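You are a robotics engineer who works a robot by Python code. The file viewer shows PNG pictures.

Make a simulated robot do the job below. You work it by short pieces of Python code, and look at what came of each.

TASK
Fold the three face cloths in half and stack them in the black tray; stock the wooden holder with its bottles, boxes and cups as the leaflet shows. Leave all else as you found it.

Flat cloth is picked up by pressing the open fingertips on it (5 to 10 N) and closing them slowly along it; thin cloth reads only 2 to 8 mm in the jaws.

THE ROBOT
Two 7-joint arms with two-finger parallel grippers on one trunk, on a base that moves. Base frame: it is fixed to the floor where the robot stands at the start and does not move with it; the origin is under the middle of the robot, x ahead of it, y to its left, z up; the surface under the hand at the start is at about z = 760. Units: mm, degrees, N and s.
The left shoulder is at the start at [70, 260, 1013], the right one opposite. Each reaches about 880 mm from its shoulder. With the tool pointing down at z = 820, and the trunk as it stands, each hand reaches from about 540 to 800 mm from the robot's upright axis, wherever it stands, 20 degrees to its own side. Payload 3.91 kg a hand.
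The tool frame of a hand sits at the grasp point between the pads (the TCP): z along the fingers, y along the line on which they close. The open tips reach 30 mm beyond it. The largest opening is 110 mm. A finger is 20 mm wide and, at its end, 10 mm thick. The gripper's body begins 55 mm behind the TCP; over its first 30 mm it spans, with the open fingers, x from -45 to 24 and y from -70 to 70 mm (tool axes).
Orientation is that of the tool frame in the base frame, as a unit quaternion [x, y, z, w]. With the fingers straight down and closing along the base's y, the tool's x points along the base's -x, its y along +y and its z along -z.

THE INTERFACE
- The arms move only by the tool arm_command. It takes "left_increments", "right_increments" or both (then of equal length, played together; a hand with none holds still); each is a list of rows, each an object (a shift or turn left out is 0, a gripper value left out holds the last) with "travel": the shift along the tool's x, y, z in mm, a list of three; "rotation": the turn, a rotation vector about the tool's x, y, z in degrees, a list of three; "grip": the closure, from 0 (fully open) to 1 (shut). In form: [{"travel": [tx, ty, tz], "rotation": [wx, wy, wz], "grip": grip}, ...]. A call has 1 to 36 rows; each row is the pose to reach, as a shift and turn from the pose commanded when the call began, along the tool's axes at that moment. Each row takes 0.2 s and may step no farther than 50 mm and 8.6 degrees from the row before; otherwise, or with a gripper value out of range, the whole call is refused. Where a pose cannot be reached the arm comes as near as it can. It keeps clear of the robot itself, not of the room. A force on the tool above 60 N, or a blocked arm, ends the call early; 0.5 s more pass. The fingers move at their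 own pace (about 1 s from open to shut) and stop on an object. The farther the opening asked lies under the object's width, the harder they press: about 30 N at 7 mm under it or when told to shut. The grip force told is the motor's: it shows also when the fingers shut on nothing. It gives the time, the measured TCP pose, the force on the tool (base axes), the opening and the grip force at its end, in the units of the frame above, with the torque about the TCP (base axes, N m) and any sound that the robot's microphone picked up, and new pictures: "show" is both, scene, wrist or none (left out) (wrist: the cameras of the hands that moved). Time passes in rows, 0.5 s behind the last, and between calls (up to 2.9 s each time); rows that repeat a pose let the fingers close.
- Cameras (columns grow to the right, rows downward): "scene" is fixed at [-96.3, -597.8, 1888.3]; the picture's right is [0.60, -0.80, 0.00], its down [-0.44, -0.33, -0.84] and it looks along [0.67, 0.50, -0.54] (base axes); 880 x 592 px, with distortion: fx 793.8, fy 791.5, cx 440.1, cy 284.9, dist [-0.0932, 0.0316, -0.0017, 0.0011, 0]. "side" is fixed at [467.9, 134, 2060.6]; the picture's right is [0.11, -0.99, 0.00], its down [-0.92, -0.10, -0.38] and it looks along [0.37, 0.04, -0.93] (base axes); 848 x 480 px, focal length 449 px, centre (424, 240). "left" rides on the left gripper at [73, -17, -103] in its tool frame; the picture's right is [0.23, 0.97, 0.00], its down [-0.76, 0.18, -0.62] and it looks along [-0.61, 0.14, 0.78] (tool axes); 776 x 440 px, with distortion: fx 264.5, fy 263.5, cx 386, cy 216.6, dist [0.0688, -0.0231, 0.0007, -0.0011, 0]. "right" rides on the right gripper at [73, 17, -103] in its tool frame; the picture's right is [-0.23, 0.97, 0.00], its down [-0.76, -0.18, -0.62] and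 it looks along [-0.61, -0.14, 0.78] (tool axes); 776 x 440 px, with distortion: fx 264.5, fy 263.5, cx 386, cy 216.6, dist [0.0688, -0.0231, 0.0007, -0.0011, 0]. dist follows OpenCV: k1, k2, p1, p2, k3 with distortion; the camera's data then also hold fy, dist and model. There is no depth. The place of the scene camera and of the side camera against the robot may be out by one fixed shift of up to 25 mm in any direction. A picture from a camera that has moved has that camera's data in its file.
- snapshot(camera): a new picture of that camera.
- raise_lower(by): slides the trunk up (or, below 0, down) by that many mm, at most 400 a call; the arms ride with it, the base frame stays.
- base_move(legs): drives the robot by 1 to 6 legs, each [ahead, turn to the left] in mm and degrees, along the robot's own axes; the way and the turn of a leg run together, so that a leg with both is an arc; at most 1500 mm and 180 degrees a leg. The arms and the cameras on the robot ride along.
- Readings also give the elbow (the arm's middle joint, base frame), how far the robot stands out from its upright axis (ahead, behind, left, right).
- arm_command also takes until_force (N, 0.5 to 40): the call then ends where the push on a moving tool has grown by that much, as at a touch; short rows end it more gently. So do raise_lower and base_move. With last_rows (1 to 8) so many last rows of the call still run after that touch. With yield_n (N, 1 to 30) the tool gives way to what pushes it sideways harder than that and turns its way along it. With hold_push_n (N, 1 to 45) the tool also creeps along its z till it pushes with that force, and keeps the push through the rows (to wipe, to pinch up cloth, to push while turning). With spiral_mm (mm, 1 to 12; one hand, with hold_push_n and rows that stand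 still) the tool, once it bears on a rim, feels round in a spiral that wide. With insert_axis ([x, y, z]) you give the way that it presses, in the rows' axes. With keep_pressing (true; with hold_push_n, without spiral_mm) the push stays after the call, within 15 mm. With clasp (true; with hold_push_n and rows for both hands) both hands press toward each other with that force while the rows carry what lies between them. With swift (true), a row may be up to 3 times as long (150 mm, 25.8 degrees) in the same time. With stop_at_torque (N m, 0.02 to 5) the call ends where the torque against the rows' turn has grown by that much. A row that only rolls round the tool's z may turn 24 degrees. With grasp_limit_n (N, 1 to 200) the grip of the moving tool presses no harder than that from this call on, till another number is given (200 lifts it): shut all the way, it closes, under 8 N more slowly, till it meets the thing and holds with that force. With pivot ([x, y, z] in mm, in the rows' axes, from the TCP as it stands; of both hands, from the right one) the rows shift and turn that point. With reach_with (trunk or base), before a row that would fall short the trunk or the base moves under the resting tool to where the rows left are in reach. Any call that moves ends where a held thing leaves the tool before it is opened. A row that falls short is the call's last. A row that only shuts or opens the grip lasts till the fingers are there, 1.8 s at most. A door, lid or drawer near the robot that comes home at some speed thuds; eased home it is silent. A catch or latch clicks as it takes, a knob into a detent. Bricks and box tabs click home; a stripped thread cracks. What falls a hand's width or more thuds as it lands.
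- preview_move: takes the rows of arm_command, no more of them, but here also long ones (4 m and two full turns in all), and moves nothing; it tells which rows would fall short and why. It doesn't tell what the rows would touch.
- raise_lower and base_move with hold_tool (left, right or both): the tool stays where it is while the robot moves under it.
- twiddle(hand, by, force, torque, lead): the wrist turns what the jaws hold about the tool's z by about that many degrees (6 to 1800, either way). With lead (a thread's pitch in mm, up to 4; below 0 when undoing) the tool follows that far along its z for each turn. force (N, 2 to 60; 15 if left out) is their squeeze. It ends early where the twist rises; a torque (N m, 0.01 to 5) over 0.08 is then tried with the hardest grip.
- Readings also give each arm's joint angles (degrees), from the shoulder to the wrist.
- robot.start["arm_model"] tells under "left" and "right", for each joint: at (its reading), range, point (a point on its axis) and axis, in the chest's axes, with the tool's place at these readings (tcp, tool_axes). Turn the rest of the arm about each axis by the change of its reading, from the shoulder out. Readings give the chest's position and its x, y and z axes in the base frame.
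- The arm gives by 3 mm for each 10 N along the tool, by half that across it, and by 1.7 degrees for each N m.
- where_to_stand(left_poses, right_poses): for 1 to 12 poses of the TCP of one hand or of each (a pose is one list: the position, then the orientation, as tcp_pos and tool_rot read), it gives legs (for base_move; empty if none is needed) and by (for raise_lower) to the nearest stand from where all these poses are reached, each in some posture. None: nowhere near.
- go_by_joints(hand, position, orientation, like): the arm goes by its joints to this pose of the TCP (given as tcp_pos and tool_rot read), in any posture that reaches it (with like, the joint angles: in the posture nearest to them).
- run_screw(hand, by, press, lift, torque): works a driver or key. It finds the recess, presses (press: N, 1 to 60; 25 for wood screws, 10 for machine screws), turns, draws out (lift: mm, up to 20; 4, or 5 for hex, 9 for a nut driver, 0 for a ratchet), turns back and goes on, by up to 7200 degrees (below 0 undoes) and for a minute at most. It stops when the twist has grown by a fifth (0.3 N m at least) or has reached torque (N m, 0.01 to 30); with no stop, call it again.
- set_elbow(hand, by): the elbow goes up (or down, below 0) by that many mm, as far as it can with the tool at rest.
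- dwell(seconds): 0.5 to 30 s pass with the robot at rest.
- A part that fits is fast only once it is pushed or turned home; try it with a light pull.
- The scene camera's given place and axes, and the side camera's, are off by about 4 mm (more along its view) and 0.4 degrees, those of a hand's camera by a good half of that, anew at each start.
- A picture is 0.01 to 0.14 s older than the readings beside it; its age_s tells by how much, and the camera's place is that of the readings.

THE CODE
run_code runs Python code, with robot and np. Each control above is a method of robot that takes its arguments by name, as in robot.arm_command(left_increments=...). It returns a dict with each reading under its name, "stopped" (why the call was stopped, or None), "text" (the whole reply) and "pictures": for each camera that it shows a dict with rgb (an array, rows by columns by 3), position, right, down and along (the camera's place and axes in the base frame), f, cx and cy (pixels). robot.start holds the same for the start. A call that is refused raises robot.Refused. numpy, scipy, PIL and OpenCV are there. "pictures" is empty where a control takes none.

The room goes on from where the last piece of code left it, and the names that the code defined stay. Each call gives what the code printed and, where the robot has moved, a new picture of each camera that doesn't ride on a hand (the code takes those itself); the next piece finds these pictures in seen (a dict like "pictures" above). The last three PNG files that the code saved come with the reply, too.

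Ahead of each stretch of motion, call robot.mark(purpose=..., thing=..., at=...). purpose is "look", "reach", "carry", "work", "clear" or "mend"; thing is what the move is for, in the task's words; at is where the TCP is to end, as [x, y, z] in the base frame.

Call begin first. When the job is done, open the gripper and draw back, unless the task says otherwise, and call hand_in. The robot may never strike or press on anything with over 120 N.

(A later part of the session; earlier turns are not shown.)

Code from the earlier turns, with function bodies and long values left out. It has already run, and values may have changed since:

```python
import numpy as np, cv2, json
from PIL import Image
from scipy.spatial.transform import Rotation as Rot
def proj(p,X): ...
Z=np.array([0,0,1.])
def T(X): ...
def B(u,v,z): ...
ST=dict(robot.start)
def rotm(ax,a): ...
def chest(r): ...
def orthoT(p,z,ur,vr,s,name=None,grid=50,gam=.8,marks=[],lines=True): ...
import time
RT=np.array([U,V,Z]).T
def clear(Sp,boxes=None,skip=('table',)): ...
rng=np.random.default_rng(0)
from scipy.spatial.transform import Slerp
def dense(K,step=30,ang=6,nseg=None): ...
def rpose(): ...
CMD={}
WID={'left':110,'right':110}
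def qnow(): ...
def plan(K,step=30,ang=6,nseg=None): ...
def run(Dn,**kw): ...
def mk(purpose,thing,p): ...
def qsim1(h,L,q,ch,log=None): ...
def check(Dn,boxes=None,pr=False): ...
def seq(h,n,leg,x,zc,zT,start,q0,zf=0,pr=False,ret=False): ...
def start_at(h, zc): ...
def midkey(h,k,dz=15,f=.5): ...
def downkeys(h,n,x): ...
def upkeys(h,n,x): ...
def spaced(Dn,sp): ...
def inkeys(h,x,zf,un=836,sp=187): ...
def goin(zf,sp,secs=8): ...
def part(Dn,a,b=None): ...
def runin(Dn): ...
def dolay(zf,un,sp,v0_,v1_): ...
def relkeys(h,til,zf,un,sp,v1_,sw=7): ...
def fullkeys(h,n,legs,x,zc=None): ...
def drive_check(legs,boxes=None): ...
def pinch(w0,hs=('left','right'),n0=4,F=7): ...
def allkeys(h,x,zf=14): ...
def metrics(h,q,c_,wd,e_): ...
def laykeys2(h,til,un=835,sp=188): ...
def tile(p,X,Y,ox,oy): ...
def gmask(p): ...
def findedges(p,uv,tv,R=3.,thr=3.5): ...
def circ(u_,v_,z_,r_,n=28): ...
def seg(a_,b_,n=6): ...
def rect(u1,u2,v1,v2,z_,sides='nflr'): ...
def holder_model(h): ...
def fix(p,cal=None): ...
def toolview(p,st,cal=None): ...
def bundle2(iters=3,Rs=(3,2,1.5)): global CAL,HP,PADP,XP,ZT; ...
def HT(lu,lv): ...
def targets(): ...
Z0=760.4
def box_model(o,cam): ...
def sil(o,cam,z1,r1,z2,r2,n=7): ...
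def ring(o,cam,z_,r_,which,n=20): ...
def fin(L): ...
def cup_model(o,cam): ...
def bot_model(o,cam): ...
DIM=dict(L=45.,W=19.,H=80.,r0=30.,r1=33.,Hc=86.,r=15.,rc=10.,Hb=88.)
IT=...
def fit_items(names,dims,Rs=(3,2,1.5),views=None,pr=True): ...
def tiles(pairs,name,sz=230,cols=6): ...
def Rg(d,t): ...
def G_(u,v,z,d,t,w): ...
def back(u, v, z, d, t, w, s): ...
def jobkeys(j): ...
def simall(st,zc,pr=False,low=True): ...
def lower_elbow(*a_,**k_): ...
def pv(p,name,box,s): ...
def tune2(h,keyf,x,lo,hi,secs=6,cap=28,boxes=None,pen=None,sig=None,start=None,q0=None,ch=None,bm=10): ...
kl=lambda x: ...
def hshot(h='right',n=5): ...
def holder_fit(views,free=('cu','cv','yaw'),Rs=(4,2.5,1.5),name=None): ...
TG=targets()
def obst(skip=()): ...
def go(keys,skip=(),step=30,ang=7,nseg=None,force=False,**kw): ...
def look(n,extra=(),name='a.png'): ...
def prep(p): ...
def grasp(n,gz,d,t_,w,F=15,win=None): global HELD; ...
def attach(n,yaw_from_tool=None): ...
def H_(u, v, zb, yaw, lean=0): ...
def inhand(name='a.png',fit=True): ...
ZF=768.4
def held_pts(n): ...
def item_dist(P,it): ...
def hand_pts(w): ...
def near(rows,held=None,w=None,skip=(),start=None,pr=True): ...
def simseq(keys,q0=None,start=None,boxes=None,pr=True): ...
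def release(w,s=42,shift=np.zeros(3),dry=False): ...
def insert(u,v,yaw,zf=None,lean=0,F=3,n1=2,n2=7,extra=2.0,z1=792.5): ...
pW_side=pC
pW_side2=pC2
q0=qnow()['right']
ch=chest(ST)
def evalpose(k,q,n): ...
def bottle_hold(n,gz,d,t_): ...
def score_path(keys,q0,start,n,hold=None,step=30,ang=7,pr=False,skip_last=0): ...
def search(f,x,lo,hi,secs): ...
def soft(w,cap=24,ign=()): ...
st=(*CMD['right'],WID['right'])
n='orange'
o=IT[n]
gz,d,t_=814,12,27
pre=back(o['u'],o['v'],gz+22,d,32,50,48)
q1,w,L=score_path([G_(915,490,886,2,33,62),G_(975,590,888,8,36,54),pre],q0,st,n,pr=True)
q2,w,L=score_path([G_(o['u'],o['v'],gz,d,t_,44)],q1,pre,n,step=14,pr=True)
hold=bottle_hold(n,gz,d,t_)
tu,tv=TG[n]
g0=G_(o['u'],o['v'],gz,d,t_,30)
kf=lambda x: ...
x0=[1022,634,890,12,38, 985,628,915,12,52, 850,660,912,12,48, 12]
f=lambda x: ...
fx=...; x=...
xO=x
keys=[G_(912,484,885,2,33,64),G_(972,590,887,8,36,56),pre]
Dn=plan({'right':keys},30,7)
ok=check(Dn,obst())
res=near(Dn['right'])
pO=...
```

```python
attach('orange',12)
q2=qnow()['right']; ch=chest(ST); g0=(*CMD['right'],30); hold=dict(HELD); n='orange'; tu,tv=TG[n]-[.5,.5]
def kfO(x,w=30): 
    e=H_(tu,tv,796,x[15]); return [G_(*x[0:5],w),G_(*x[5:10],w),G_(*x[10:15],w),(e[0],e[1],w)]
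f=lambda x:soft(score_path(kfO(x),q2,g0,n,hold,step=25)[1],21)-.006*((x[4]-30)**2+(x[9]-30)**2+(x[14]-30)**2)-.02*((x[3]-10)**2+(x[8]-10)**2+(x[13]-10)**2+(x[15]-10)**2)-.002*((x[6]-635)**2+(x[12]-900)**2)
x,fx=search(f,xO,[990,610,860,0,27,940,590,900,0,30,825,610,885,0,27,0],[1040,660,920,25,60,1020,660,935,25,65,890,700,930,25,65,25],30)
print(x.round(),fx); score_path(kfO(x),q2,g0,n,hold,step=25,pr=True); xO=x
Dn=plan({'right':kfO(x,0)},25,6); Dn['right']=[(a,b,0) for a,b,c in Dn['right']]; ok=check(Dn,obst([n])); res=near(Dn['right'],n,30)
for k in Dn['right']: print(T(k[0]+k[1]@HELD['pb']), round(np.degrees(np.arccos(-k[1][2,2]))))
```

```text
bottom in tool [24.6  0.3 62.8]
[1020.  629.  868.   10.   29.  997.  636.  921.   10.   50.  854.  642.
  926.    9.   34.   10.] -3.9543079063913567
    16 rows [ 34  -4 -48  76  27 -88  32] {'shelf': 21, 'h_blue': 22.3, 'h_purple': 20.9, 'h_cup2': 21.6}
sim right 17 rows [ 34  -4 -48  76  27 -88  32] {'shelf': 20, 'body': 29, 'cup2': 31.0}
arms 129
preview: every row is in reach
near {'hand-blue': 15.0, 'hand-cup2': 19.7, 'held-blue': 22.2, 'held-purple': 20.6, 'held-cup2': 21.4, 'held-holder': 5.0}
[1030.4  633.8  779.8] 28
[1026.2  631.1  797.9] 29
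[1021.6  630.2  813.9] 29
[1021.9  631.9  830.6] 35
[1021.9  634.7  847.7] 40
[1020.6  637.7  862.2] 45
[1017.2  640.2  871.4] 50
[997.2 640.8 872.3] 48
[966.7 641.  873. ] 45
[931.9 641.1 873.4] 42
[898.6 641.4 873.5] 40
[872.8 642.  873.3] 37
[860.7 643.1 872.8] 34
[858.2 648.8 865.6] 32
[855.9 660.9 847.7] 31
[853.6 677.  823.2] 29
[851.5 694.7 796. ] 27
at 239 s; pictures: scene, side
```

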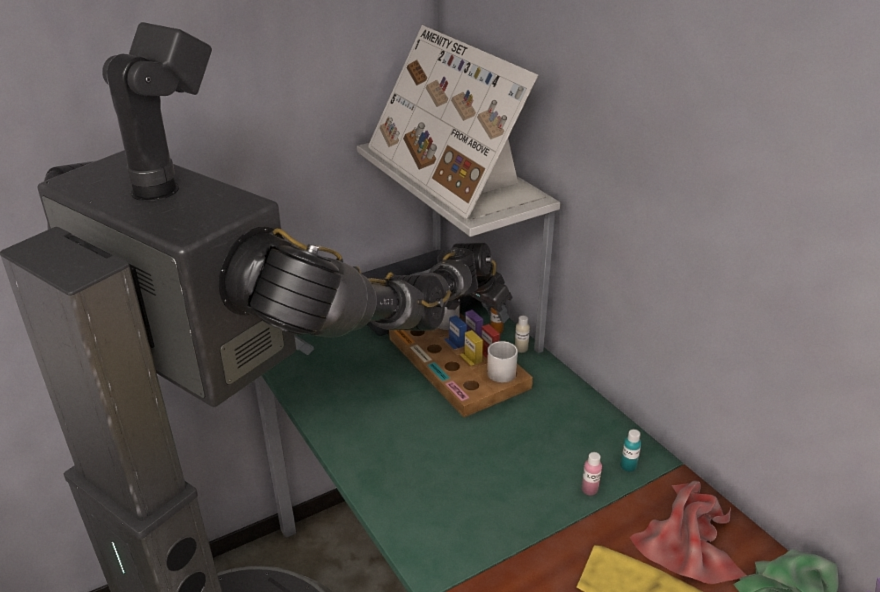

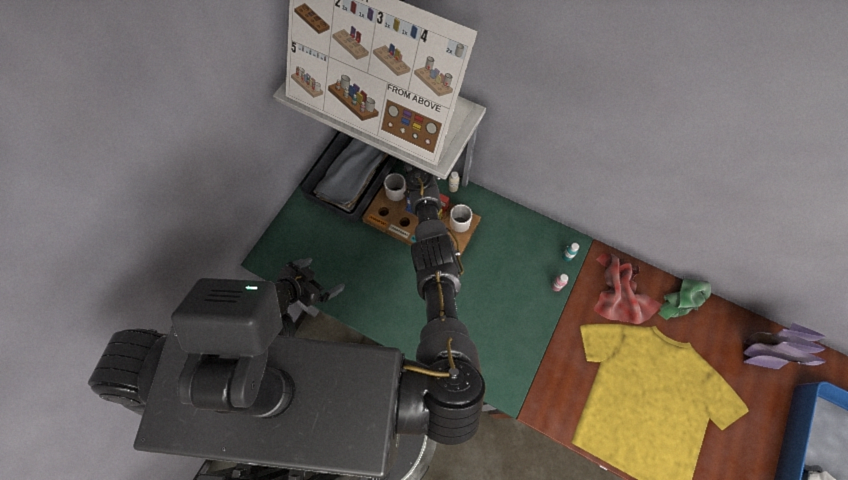

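```python
L=Dn['right']; a,b=L[-2],L[-1]; mid=(a[0]+(b[0]-a[0])*.7,Slerp([0,1],Rot.from_matrix([a[1],b[1]]))(.7).as_matrix(),0)
Dn={'right':L[:-1]+[mid,b]}
if check(Dn,obst([n])):
    mk('carry','shampoo bottle into its hole',H_(tu,tv,ZF,10)[0]); run(Dn); p=inhand(); orthoT(p,790.5,(815,890),(640,752),11,'b.png',grid=10,lines=False,marks=[(*TG[n],16.56)]);
```

```text
sim right 18 rows [ 34  -4 -47  76  27 -88  32] {'shelf': 20, 'body': 29, 'cup2': 31.0}
arms 129
preview: every row is in reach
t 242.9 stopped None robot (np.float64(265.7), np.float64(489.9), 22.4) trunk 1282.8 out [640.0, 280.0, 340.0, 320.0]
  left tcp [564.4 716.1 896.7] tip [583.8 712.7 874.1] z [ 0.65 -0.11 -0.75] w 110.0 gf 0.1 F [ 0.1 -0.1  0.3] q [-13   2 -36 136  40 -81 -41] E [176. 733. 908.] wallL 178.0
  right tcp [845.2 693.3 863.2] tip [858.6 695.7 836.5] z [ 0.45  0.08 -0.89] w 29.8 gf 13.6 F [0.1 0.7 0.5] q [ 34  -4 -48  76  27 -88  32] E [622. 411. 984.] shelf 84.0
  >> ["right joints allow a turn about the tool's z of: [80.0, -360.0]"]
holder {'cu': np.float64(-0.64), 'cv': np.float64(-0.31), 'yaw': np.float64(0.02)} n 230 med 0.27
bottom [851.7 695.1 796.1] yaw 9.8 up [-0.002 -0.004  1.   ]
  seen minus model {'u': np.float64(1.1), 'v': np.float64(0.1)}
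at 243 s; pictures: scene, side, a.png, b.png
```

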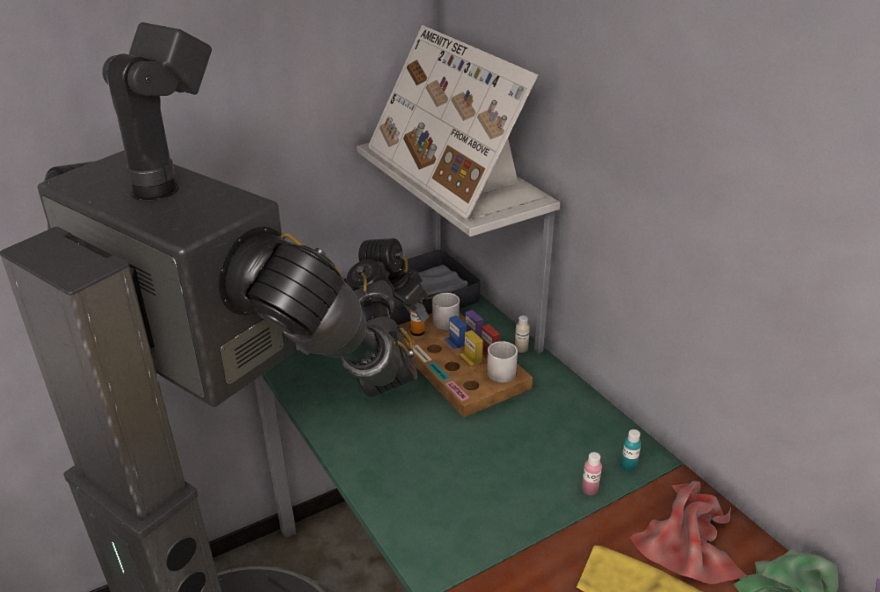

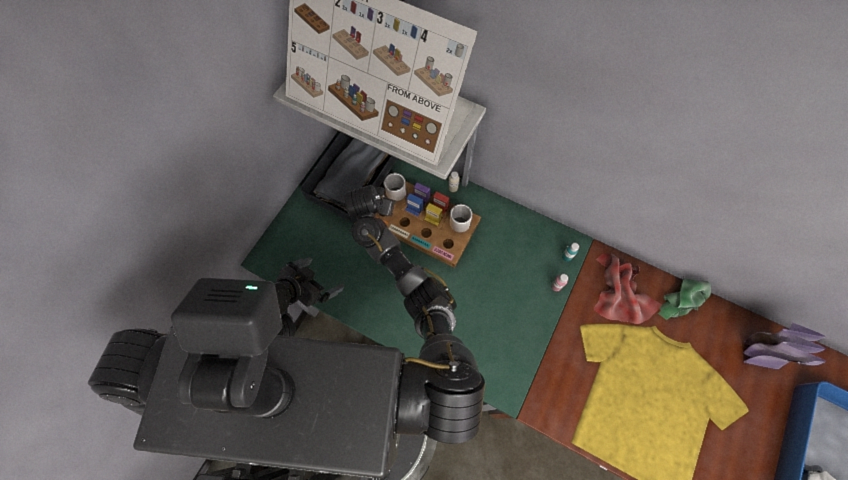

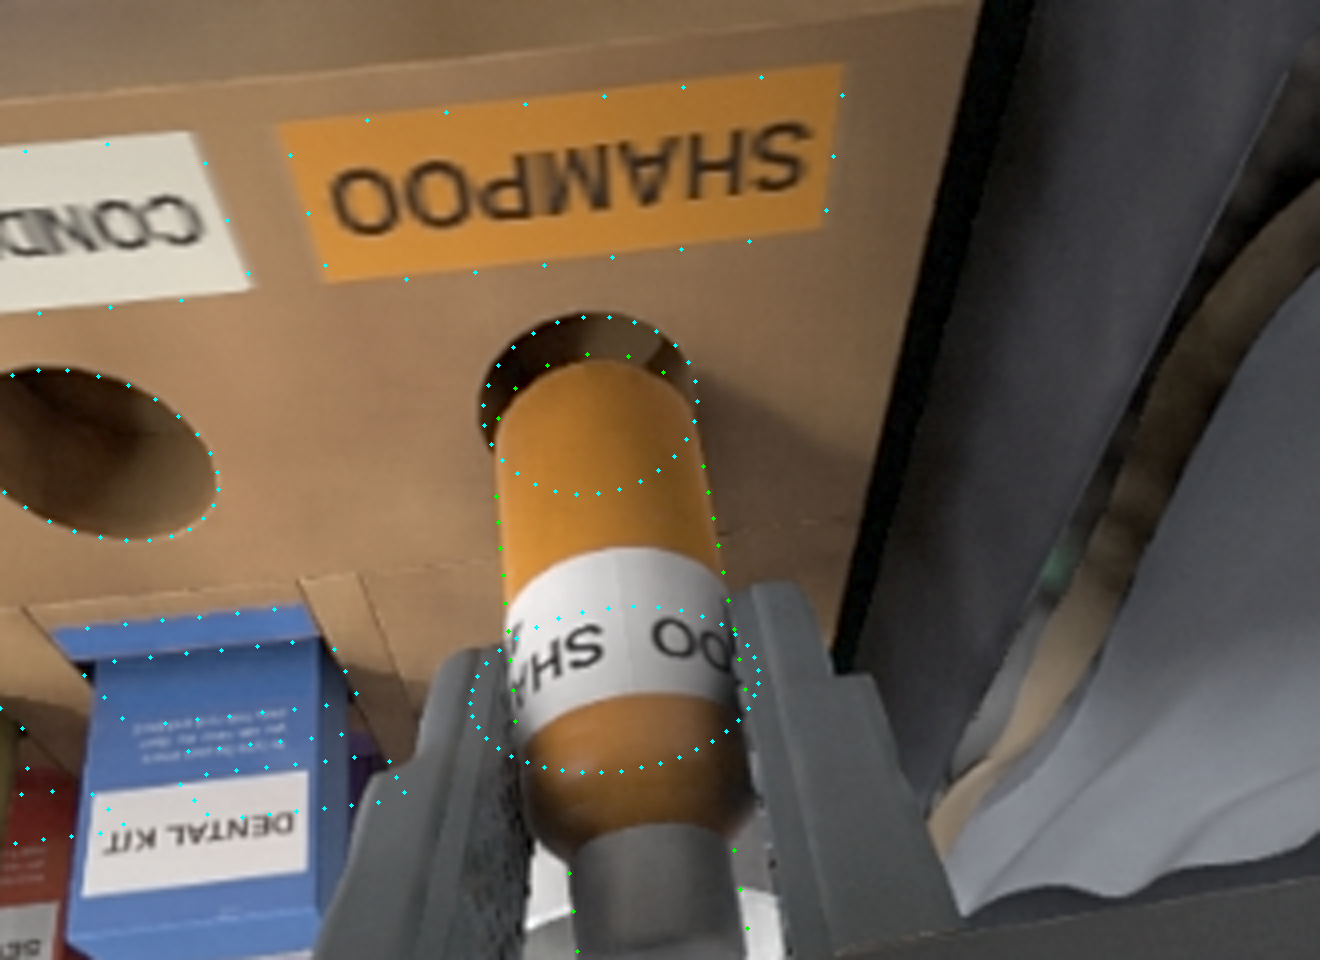

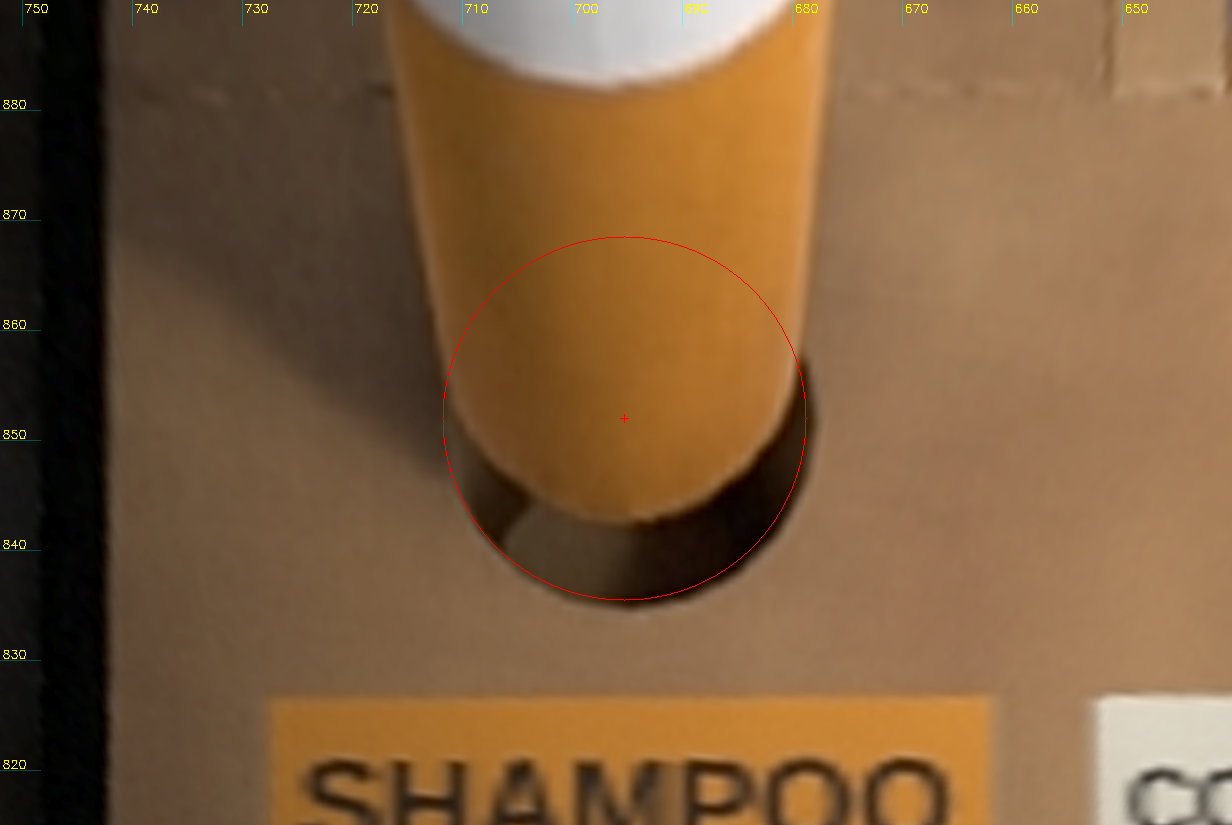

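```python
r=insert(850.5,694.4,10); p=inhand()
```

```text
sim right 9 rows [ 32  -5 -46  72  26 -83  32] {'body': 27, 'holder': 13.0, 'cup2': 32.0}
arms 114
preview: every row is in reach
near {'hand-holder': 11.2, 'held-holder': -15.0}
    right off by [0.4 0.  1.8] 0.3
t 245.6 stopped stopped in row 9 (right hand): the force on the tool changed by as much as was asked; the commanded pose now lies on the row's line, as far along as the tool got robot (np.float64(265.7), np.float64(489.9), 22.4) trunk 1282.8 out [640.0, 280.0, 340.0, 320.0]
  left tcp [564.3 716.2 896.7] tip [583.7 712.8 874.1] z [ 0.65 -0.11 -0.75] w 110.0 gf 0.1 F [0.  0.2 0.3] q [-13   2 -36 136  40 -81 -41] E [176. 733. 908.] wallL 178.0
  right tcp [844.6 692.9 835.3] tip [858.  695.3 808.6] z [ 0.45  0.08 -0.89] w 29.8 gf 13.8 F [0.3 1.1 1.6] q [ 32  -5 -46  72  26 -83  32] E [611. 412. 978.] shelf 106.0
  >> ["right joints allow a turn about the tool's z of: [50.0, -360.0]", "stopped in row 9 (right hand): the force on the tool changed by as much as was asked; the commanded pose now lies on the row's line, as far along as the tool got"]
bottom [851.1 694.6 768.2]
holder {'cu': np.float64(-0.62), 'cv': np.float64(-0.32), 'yaw': np.float64(0.04)} n 220 med 0.27
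bottom [851.1 694.6 768.2] yaw 9.8 up [-0.002 -0.004  1.   ]
  seen minus model {'u': np.float64(-0.9), 'v': np.float64(-0.0)}
at 246 s; pictures: scene, side, a.png
```

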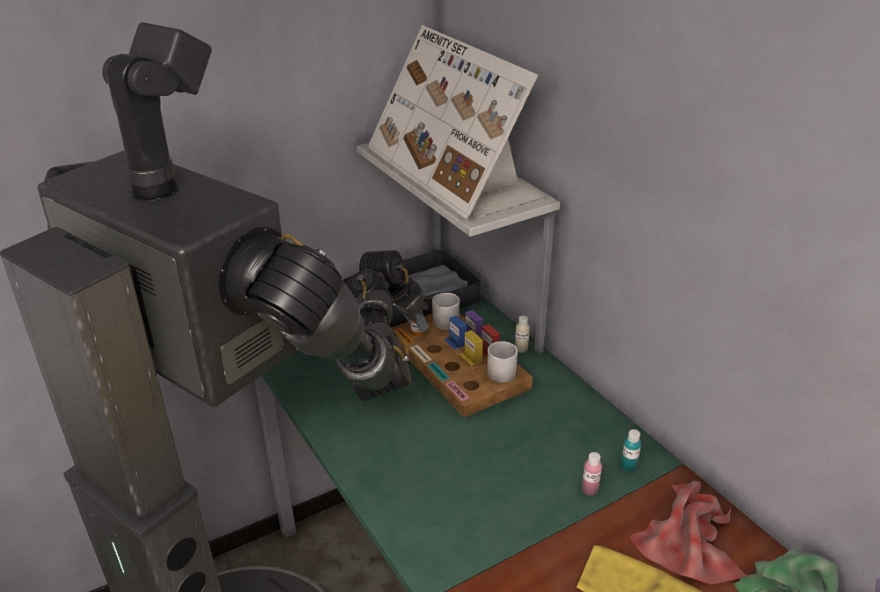

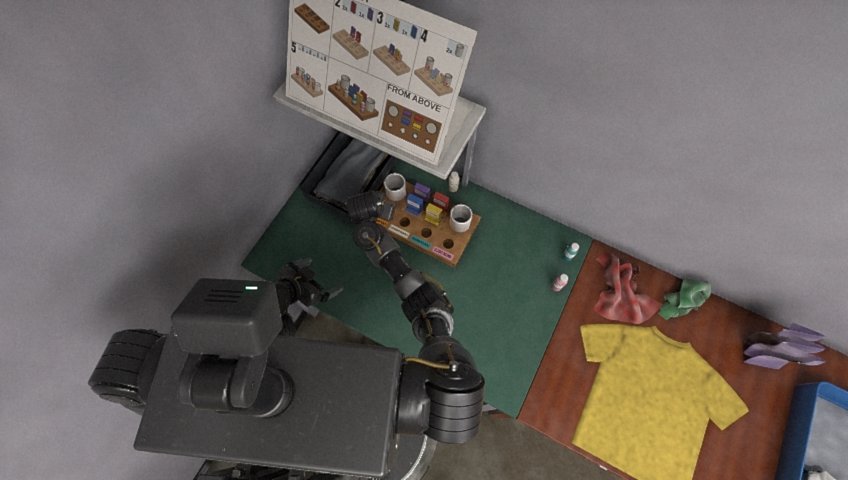

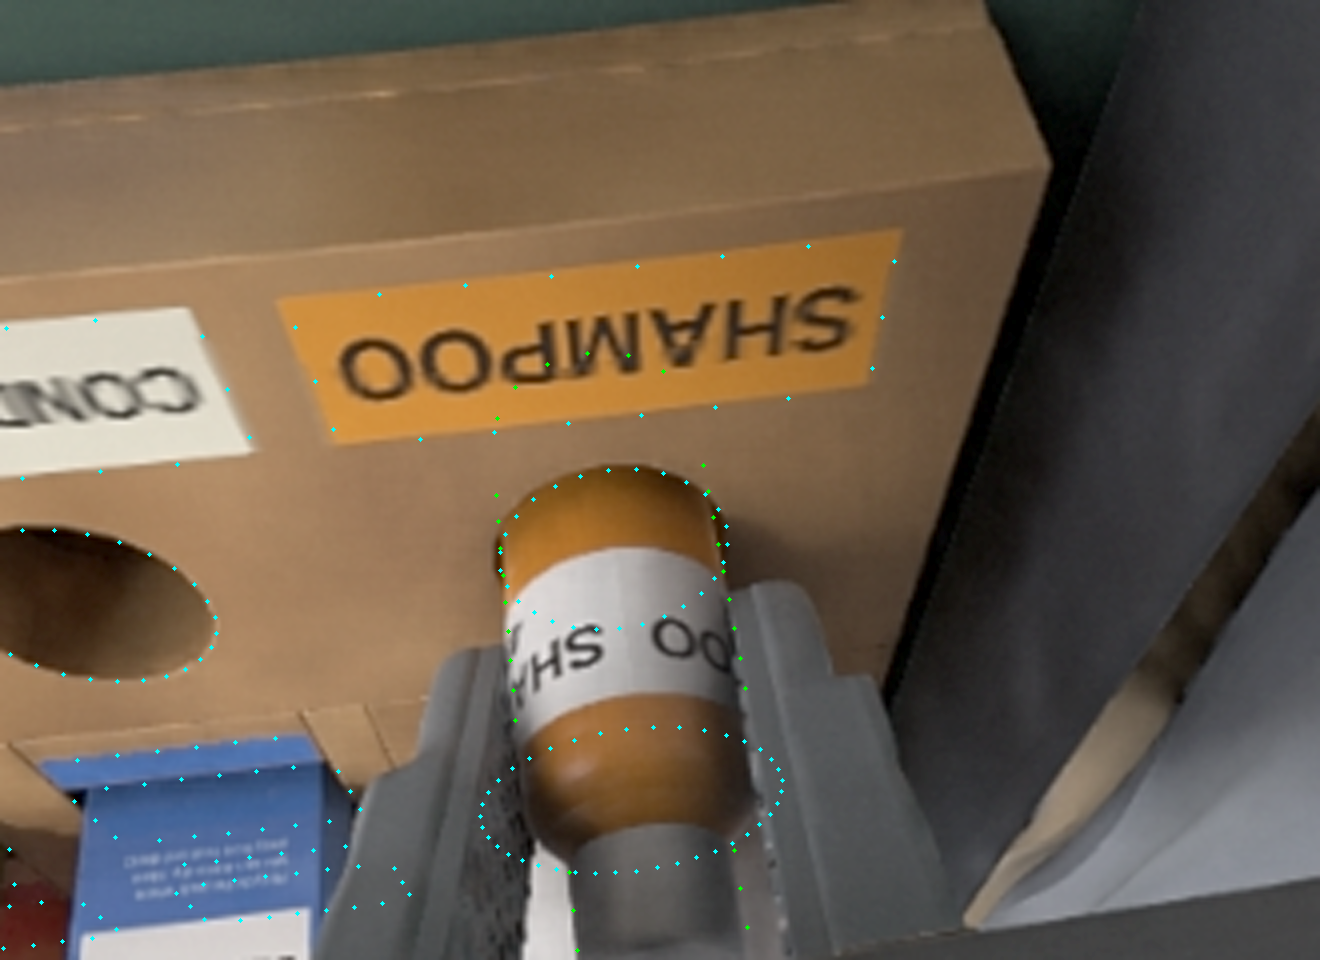

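```python
IT['orange'].update(u=851.4,v=694.7,z=ZF); IT['post'].update(u=1074,v=521,L=17,W=17)
r=release(46,34,30*Z)
if r:
    q0=qnow()['right']; ch=chest(ST); st=(*CMD['right'],WID['right']); n='white'; o=IT[n]; gz,d,t_=814,-16,27
    pre=back(o['u'],o['v'],gz+22,d,32,46,48)
    keys=[G_(870,660,888,4,32,46),G_(950,600,888,-8,35,46),pre]
    q1,w,L=score_path(keys,q0,st,n,pr=True)
    q2,w,L=score_path([G_(o['u'],o['v'],gz,d,t_,42)],q1,pre,n,step=14,pr=True); near(L,start=pre)
    Dn=plan({'right':keys},30,7); ok=check(Dn,obst()); res=near(Dn['right'])
```

```text
sim right 4 rows [ 36  -2 -52  83  29 -96  34] {'body': 28, 'rimR': 36.0, 'holder': 15.0, 'cup2': 28.0}
arms 115
preview: every row is in reach
near {'hand-orange': 7.0, 'hand-holder': 12.9}
t 247.0 stopped None robot (np.float64(265.7), np.float64(489.9), 22.4) trunk 1282.8 out [630.0, 280.0, 340.0, 330.0]
  left tcp [564.4 716.  896.8] tip [583.8 712.6 874.2] z [ 0.65 -0.11 -0.75] w 110.0 gf 0.0 F [-0.   0.1  0.3] q [-13   2 -36 136  40 -81 -41] E [176. 733. 908.] wallL 178.0
  right tcp [829.1 690.3 895.2] tip [842.7 692.7 868.5] z [ 0.45  0.08 -0.89] w 45.7 gf 0.0 F [0. 1. 1.] q [ 36  -2 -52  83  29 -96  34] E [634. 402. 989.] shelf 76.0
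  >> ["right joints allow a turn about the tool's z of: [180.0, -290.0]"]
    9 rows [ 44   3 -36  60  29 -83  38] {'shelf': 24, 'blue': 25.0, 'purple': 25.0, 'red': 23.0, 'cup2': 20.0, 'orange': 15.0, 'white': 20.0}
    5 rows [ 48  -2 -23  38  19 -68  39] {'wallB': 25, 'post': 15, 'blue': 22.0, 'red': 26.0, 'cup1': 22.0, 'white': 0.0}
near {'hand-blue': 10.2, 'hand-yellow': 13.6, 'hand-purple': 17.1, 'hand-red': 24.7, 'hand-cup1': 21.6, 'hand-white': 5.7, 'hand-post': 14.0}
sim right 9 rows [ 44   3 -36  60  29 -83  38] {'shelf': 24, 'body': 36, 'blue': 25.0, 'yellow': 30.0, 'purple': 25.0, 'red': 23.0, 'cup2': 20.0, 'orange': 15.0, 'white': 20.0}
arms 136
preview: every row is in reach
near {'hand-blue': 22.9, 'hand-purple': 22.1, 'hand-red': 21.0, 'hand-cup2': 18.8, 'hand-orange': 12.4, 'hand-white': 22.2}
at 247 s; pictures: scene, side
```

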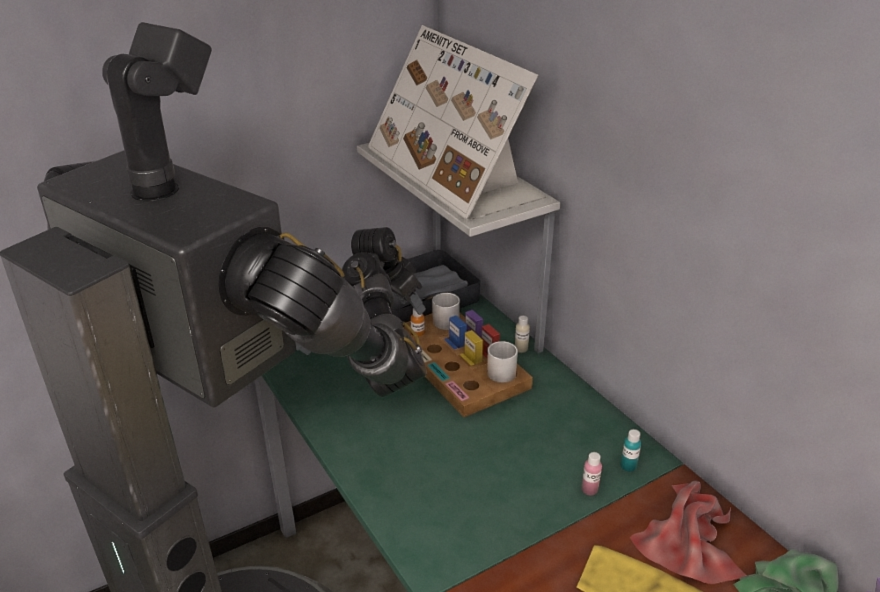

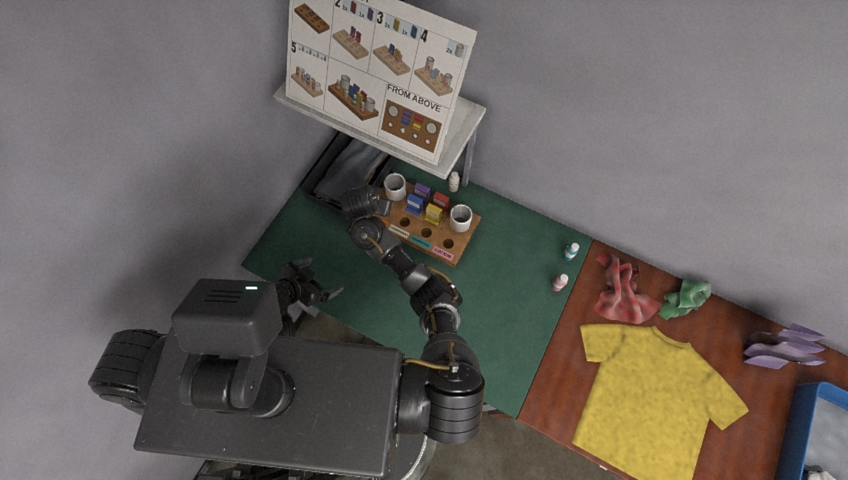

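```python
if ok:
    mk('reach','conditioner bottle',G_(o['u'],o['v'],gz,d,t_,46)[0]); run(Dn); pW=look('white',[pW_side,pW_side2,pO])
    a_=np.array(Image.open('a.png')); f_=fix(pW); X,Tn,use=box_model({**DIM,**IT['post'],'H':130},f_['position'])
    for x in proj(f_,X)[use]: cv2.circle(a_,tuple(((x+.5)*1.8).astype(int).tolist()),2,(255,0,0),-1)
    Image.fromarray(a_).save('a.png')
```

```text
t 249.3 stopped None robot (np.float64(265.7), np.float64(489.9), 22.4) trunk 1282.8 out [760.0, 280.0, 340.0, 340.0]
  left tcp [564.4 716.3 896.6] tip [583.8 713.  874. ] z [ 0.65 -0.11 -0.75] w 110.0 gf 0.0 F [0.1 0.  0.4] q [-13   2 -36 136  40 -81 -41] E [176. 733. 908.] wallL 177.0
  right tcp [1010.4  560.1  889.2] tip [1025.6  555.7  863.7] z [ 0.51 -0.15 -0.85] w 45.7 gf 0.0 F [-0.7  0.7  1.7] q [ 44   3 -36  60  28 -83  38] E [ 690.  383. 1028.] shelf 30.0
  >> ["right joints allow a turn about the tool's z of: [160.0, -360.0]"]
white {'u': 1041.9, 'v': 549.6} [(34, 0.6), (37, 0.8), (30, 0.5), (33, 0.6)]
{}
  moved {'u': -0.3, 'v': -0.3}
at 249 s; pictures: scene, side, a.png
```

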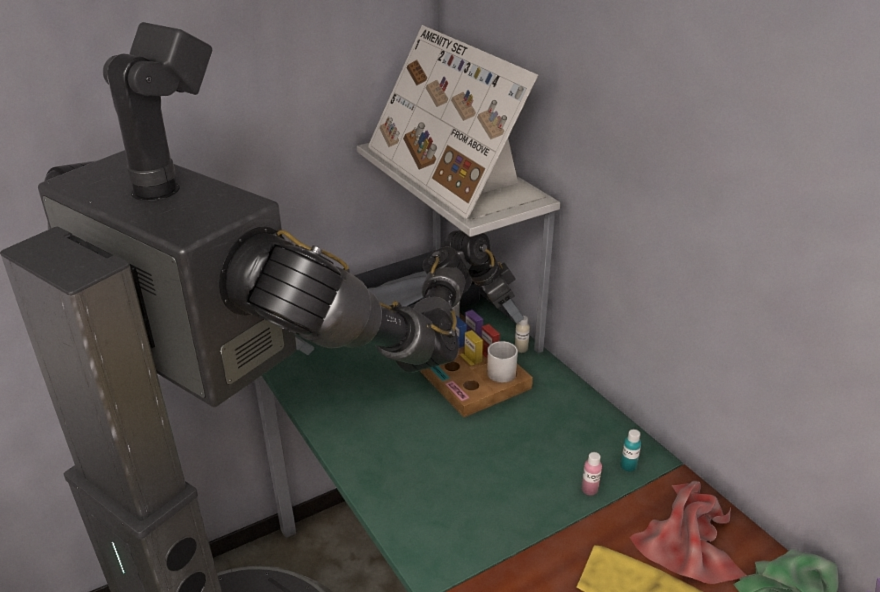

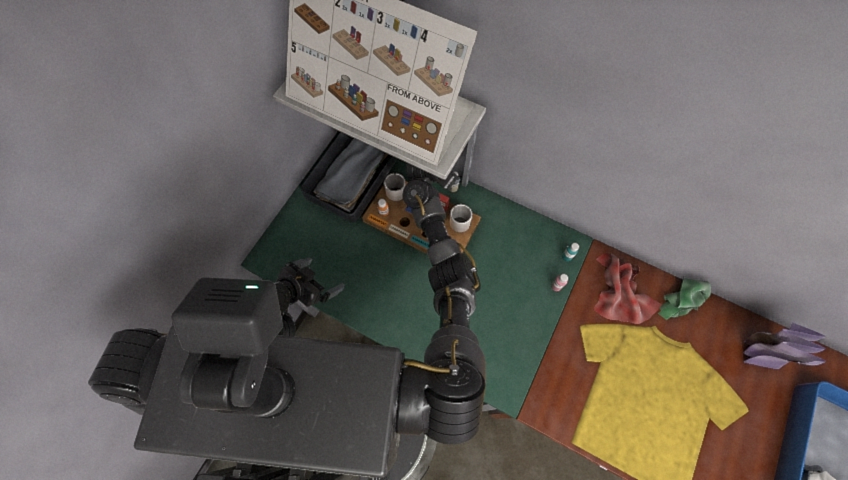

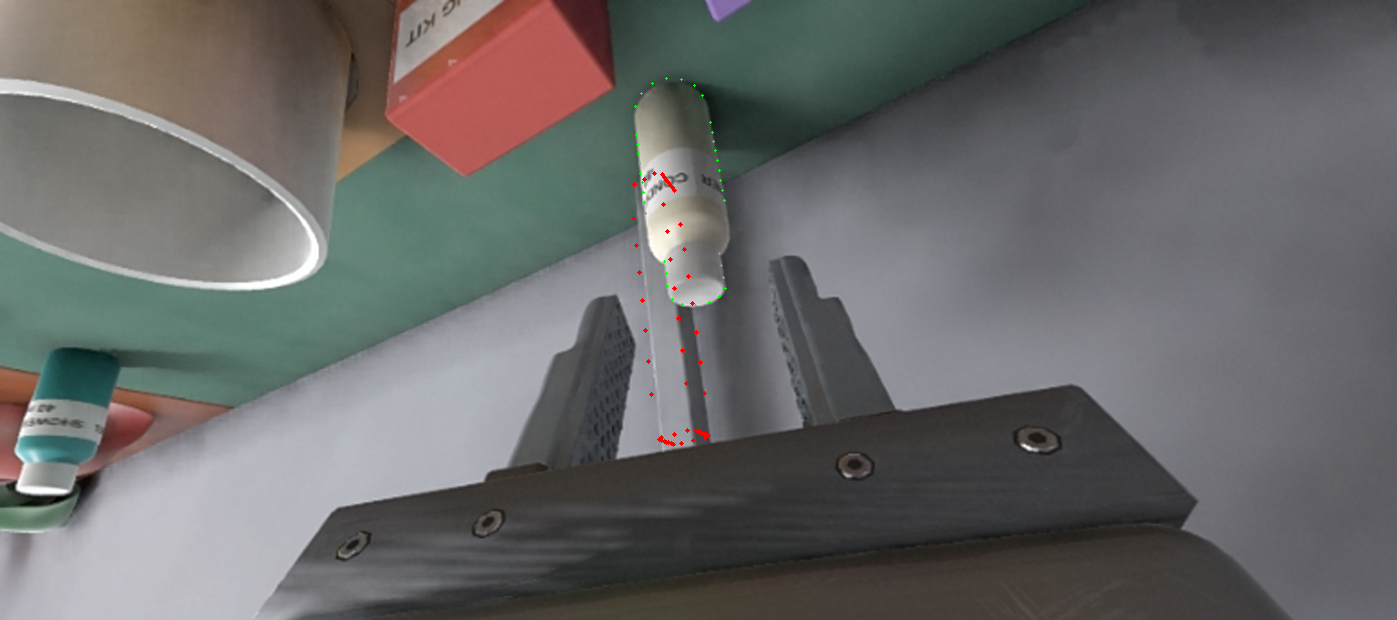

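```python
IT['white'].update(u=1042.3,v=549.6)
r=grasp('white',814,-16,27,46,F=15,win=42); HELD['label']='conditioner bottle'
pW2=look('white',[pW])
attach('white',-16)
q2=qnow()['right']; ch=chest(ST); g0=(*CMD['right'],30); hold=dict(HELD); n='white'; tu,tv=TG[n]-[.7,.4]
f=lambda x:soft(score_path(kfO(x),q2,g0,n,hold,step=25)[1],21,('post','h_post'))-.006*((x[4]-30)**2+(x[9]-30)**2+(x[14]-30)**2)-.02*((x[3]+14)**2+(x[8]+8)**2+(x[13]-0)**2+(x[15]-3)**2)-.004*((x[1]-555)**2+(x[6]-570)**2+(x[11]-610)**2+(x[12]-900)**2)
x0=[1025,555,868,-14,29,997,568,921,-8,50,854,610,922,0,34,3]
x,fx=search(f,x0,[990,540,860,-25,27,940,540,900,-20,30,825,580,885,-10,27,-5],[1036,580,920,0,60,1020,620,935,10,65,890,630,930,15,65,15],35)
print(x.round(),fx); score_path(kfO(x),q2,g0,n,hold,step=25,pr=True); xW=x
Dn=plan({'right':kfO(x,0)},25,6); L=[(a,b,0) for a,b,c in Dn['right']]
a,b=L[-2],L[-1]; mid=(a[0]+(b[0]-a[0])*.7,Slerp([0,1],Rot.from_matrix([a[1],b[1]]))(.7).as_matrix(),0)
Dn={'right':L[:-1]+[mid,b]}; ok=check(Dn,obst([n])); res=near(Dn['right'],n,30)
for k in Dn['right']: print(T(k[0]+k[1]@HELD['pb']), round(np.degrees(np.arccos(-k[1][2,2]))))
```

```text
sim right 7 rows [ 48  -2 -23  38  19 -68  40] {'wallB': 25, 'post': 13, 'blue': 22.0, 'yellow': 33.0, 'purple': 28.0, 'red': 26.0, 'cup1': 22.0}
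arms 229
preview: every row is in reach
t 252.1 stopped None robot (np.float64(265.7), np.float64(489.9), 22.4) trunk 1282.8 out [770.0, 280.0, 340.0, 320.0]
  left tcp [564.5 716.2 896.7] tip [583.9 712.8 874.1] z [ 0.65 -0.11 -0.75] w 110.0 gf 0.1 F [0.2 0.1 0.4] q [-13   2 -36 136  40 -81 -41] E [176. 733. 908.] wallL 178.0
  right tcp [1036.4  552.4  826.8] tip [1049.5  548.6  800.1] z [ 0.44 -0.13 -0.89] w 30.1 gf 13.4 F [-0.1  0.6  1.3] q [ 48  -2 -23  38  19 -68  40] E [ 697.  415. 1052.] post 13.0
  >> ["right joints allow a turn about the tool's z of: [170.0, -290.0]"]
white {'u': 1042.9, 'v': 549.3} [(10, 2.4), (36, 0.7)]
{}
  moved {'u': 0.6, 'v': -0.3}
bottom in tool [23.8 -1.1 62.4]
[ 1.028e+03  5.530e+02  8.670e+02 -1.400e+01  3.400e+01  9.530e+02
  5.680e+02  9.280e+02 -8.000e+00  5.100e+01  8.420e+02  6.090e+02
  9.060e+02  1.000e+00  2.900e+01  3.000e+00] -2.9692983457414766
    15 rows [ 33   5 -55  86  48 -95  22] {'shelf': 21, 'post': 15, 'h_blue': 21.4, 'h_yellow': 21.4, 'h_red': 23.0, 'h_post': 14.6}
sim right 16 rows [ 33   5 -55  86  48 -95  23] {'shelf': 21, 'wallB': 32, 'post': 15, 'marg': 34, 'body': 37, 'blue': 35.0, 'cup1': 35.0}
arms 126
preview: every row is in reach
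near {'hand-blue': 14.0, 'hand-yellow': 16.5, 'hand-purple': 20.8, 'hand-cup1': 24.5, 'hand-post': 12.7, 'held-blue': 21.2, 'held-yellow': 21.4, 'held-red': 22.8, 'held-post': 14.6, 'held-holder': 5.0}
[1042.6  548.4  779.3] 29
[1039.4  549.   797. ] 31
[1034.4  549.9  813.9] 34
[1026.4  551.7  833.2] 38
[1010.9  554.8  853.8] 42
[992.1 558.9 870.9] 47
[974.2 563.7 879.4] 51
[945.7 571.3 876.2] 47
[913.2 580.9 871.6] 42
[881.9 591.  866.1] 38
[857.2 600.4 859.7] 33
[844.5 607.6 852.7] 29
[844.  612.5 840.5] 28
[845.7 616.6 820.2] 28
[849.7 618.8 803.2] 27
[851.5 619.7 796. ] 27
at 252 s; pictures: scene, side, a.png
```

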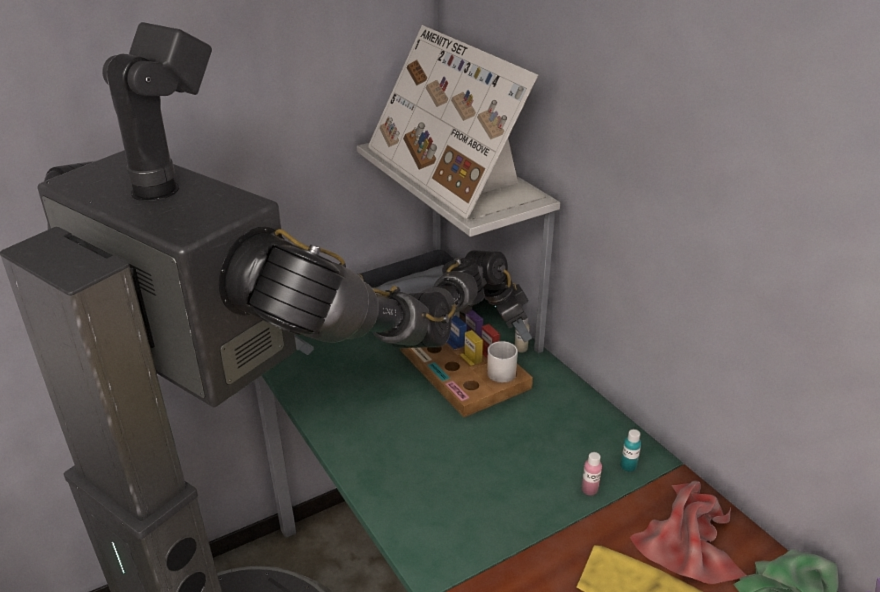

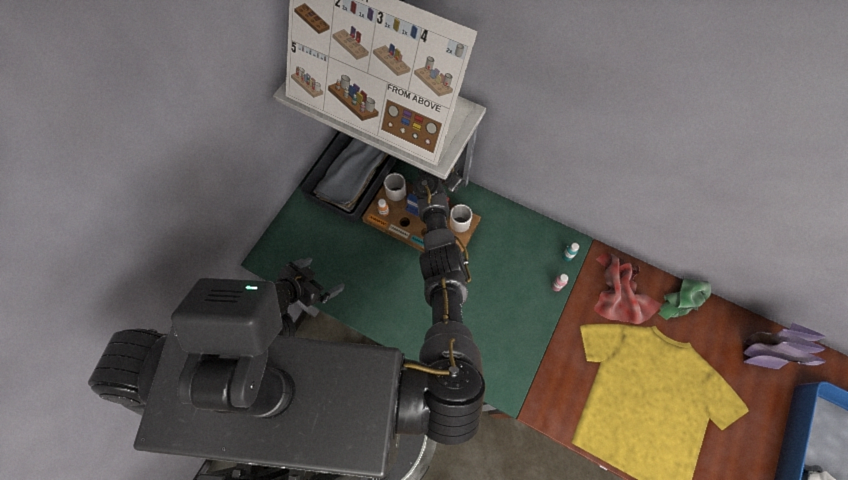

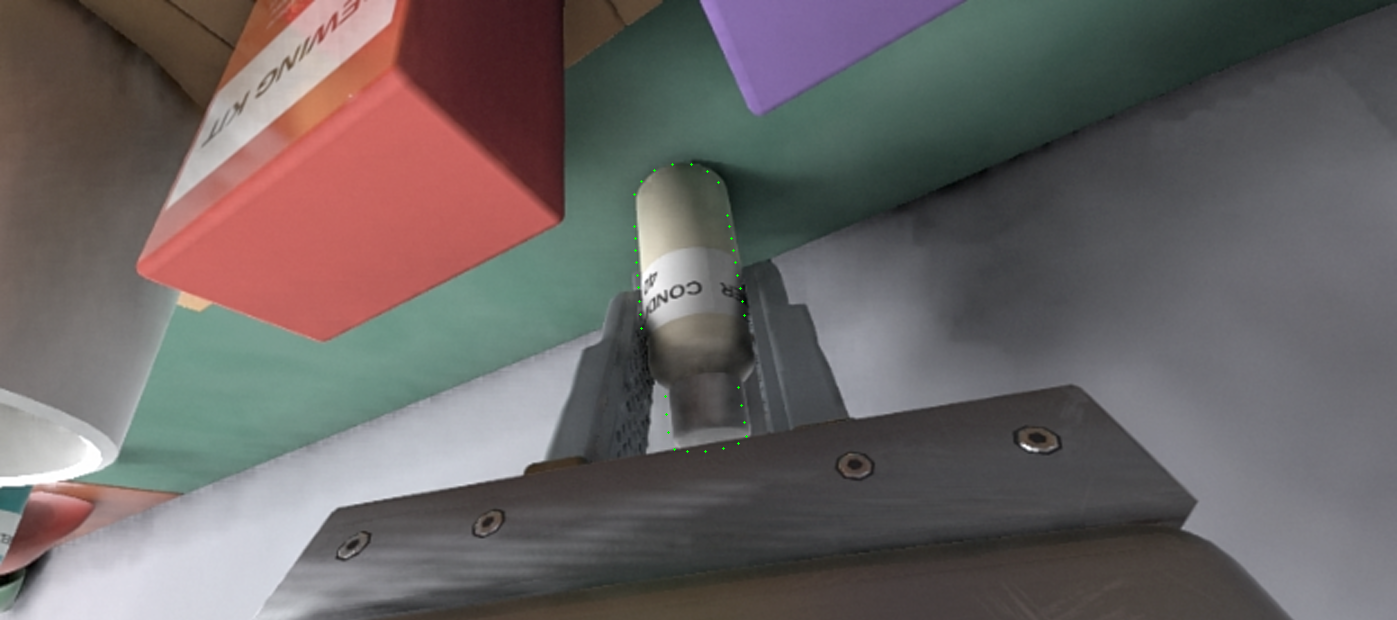

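```python
DIM['r']=15.1
fit_items(['white'],[],Rs=(2.5,1.8,1.2),views={'white':[pW2]}); attach('white',-16)
Dn=plan({'right':kfO(xW,0)},25,6); L=[(a,b,0) for a,b,c in Dn['right']]
a,b=L[-2],L[-1]; mid=(a[0]+(b[0]-a[0])*.7,Slerp([0,1],Rot.from_matrix([a[1],b[1]]))(.7).as_matrix(),0)
Dn={'right':L[:-1]+[mid,b]}; ok=check(Dn,obst([n])); res=near(Dn['right'],n,30)
if ok and min(v for k,v in res.items() if k!='held-holder')>10:
    mk('carry','conditioner bottle into its hole',H_(tu,tv,ZF,3)[0]); run(Dn); p=inhand(); orthoT(p,790.5,(815,890),(564,676),11,'b.png',grid=10,lines=False,marks=[(*TG[n],16.56)]);
```

```text
white {'u': 1042.6, 'v': 551.0} [(19, 0.8)]
{}
bottom in tool [24.5  0.4 62. ]
sim right 16 rows [ 33   5 -55  86  48 -95  22] {'shelf': 21, 'wallB': 32, 'post': 15, 'marg': 34, 'body': 38, 'blue': 34.0, 'cup1': 35.0}
arms 127
preview: every row is in reach
near {'hand-blue': 14.0, 'hand-yellow': 16.5, 'hand-purple': 20.8, 'hand-cup1': 24.5, 'hand-post': 12.7, 'held-blue': 21.0, 'held-yellow': 21.4, 'held-red': 22.3, 'held-post': 16.1, 'held-holder': 5.0}
t 255.7 stopped None robot (np.float64(265.7), np.float64(489.9), 22.4) trunk 1282.8 out [610.0, 280.0, 340.0, 340.0]
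  left tcp [564.5 716.3 896.6] tip [583.9 712.9 874. ] z [ 0.65 -0.11 -0.75] w 110.0 gf 0.1 F [0.1 0.  0.2] q [-13   2 -36 136  40 -81 -41] E [176. 733. 908.] wallL 178.0
  right tcp [845.  619.5 862. ] tip [858.5 620.4 835.3] z [ 0.45  0.03 -0.89] w 30.1 gf 13.1 F [0.1 1.2 0.9] q [ 32   5 -54  86  45 -94  24] E [634. 355. 973.] shelf 88.0
  >> ["right joints allow a turn about the tool's z of: [180.0, -290.0]"]
holder {'cu': np.float64(-0.87), 'cv': np.float64(-0.1), 'yaw': np.float64(0.03)} n 242 med 0.21
bottom [851.2 620.3 795.6] yaw 3.7 up [0.001 0.    1.   ]
  seen minus model {'u': np.float64(0.6), 'v': np.float64(-0.0)}
at 256 s; pictures: scene, side, a.png, b.png
```

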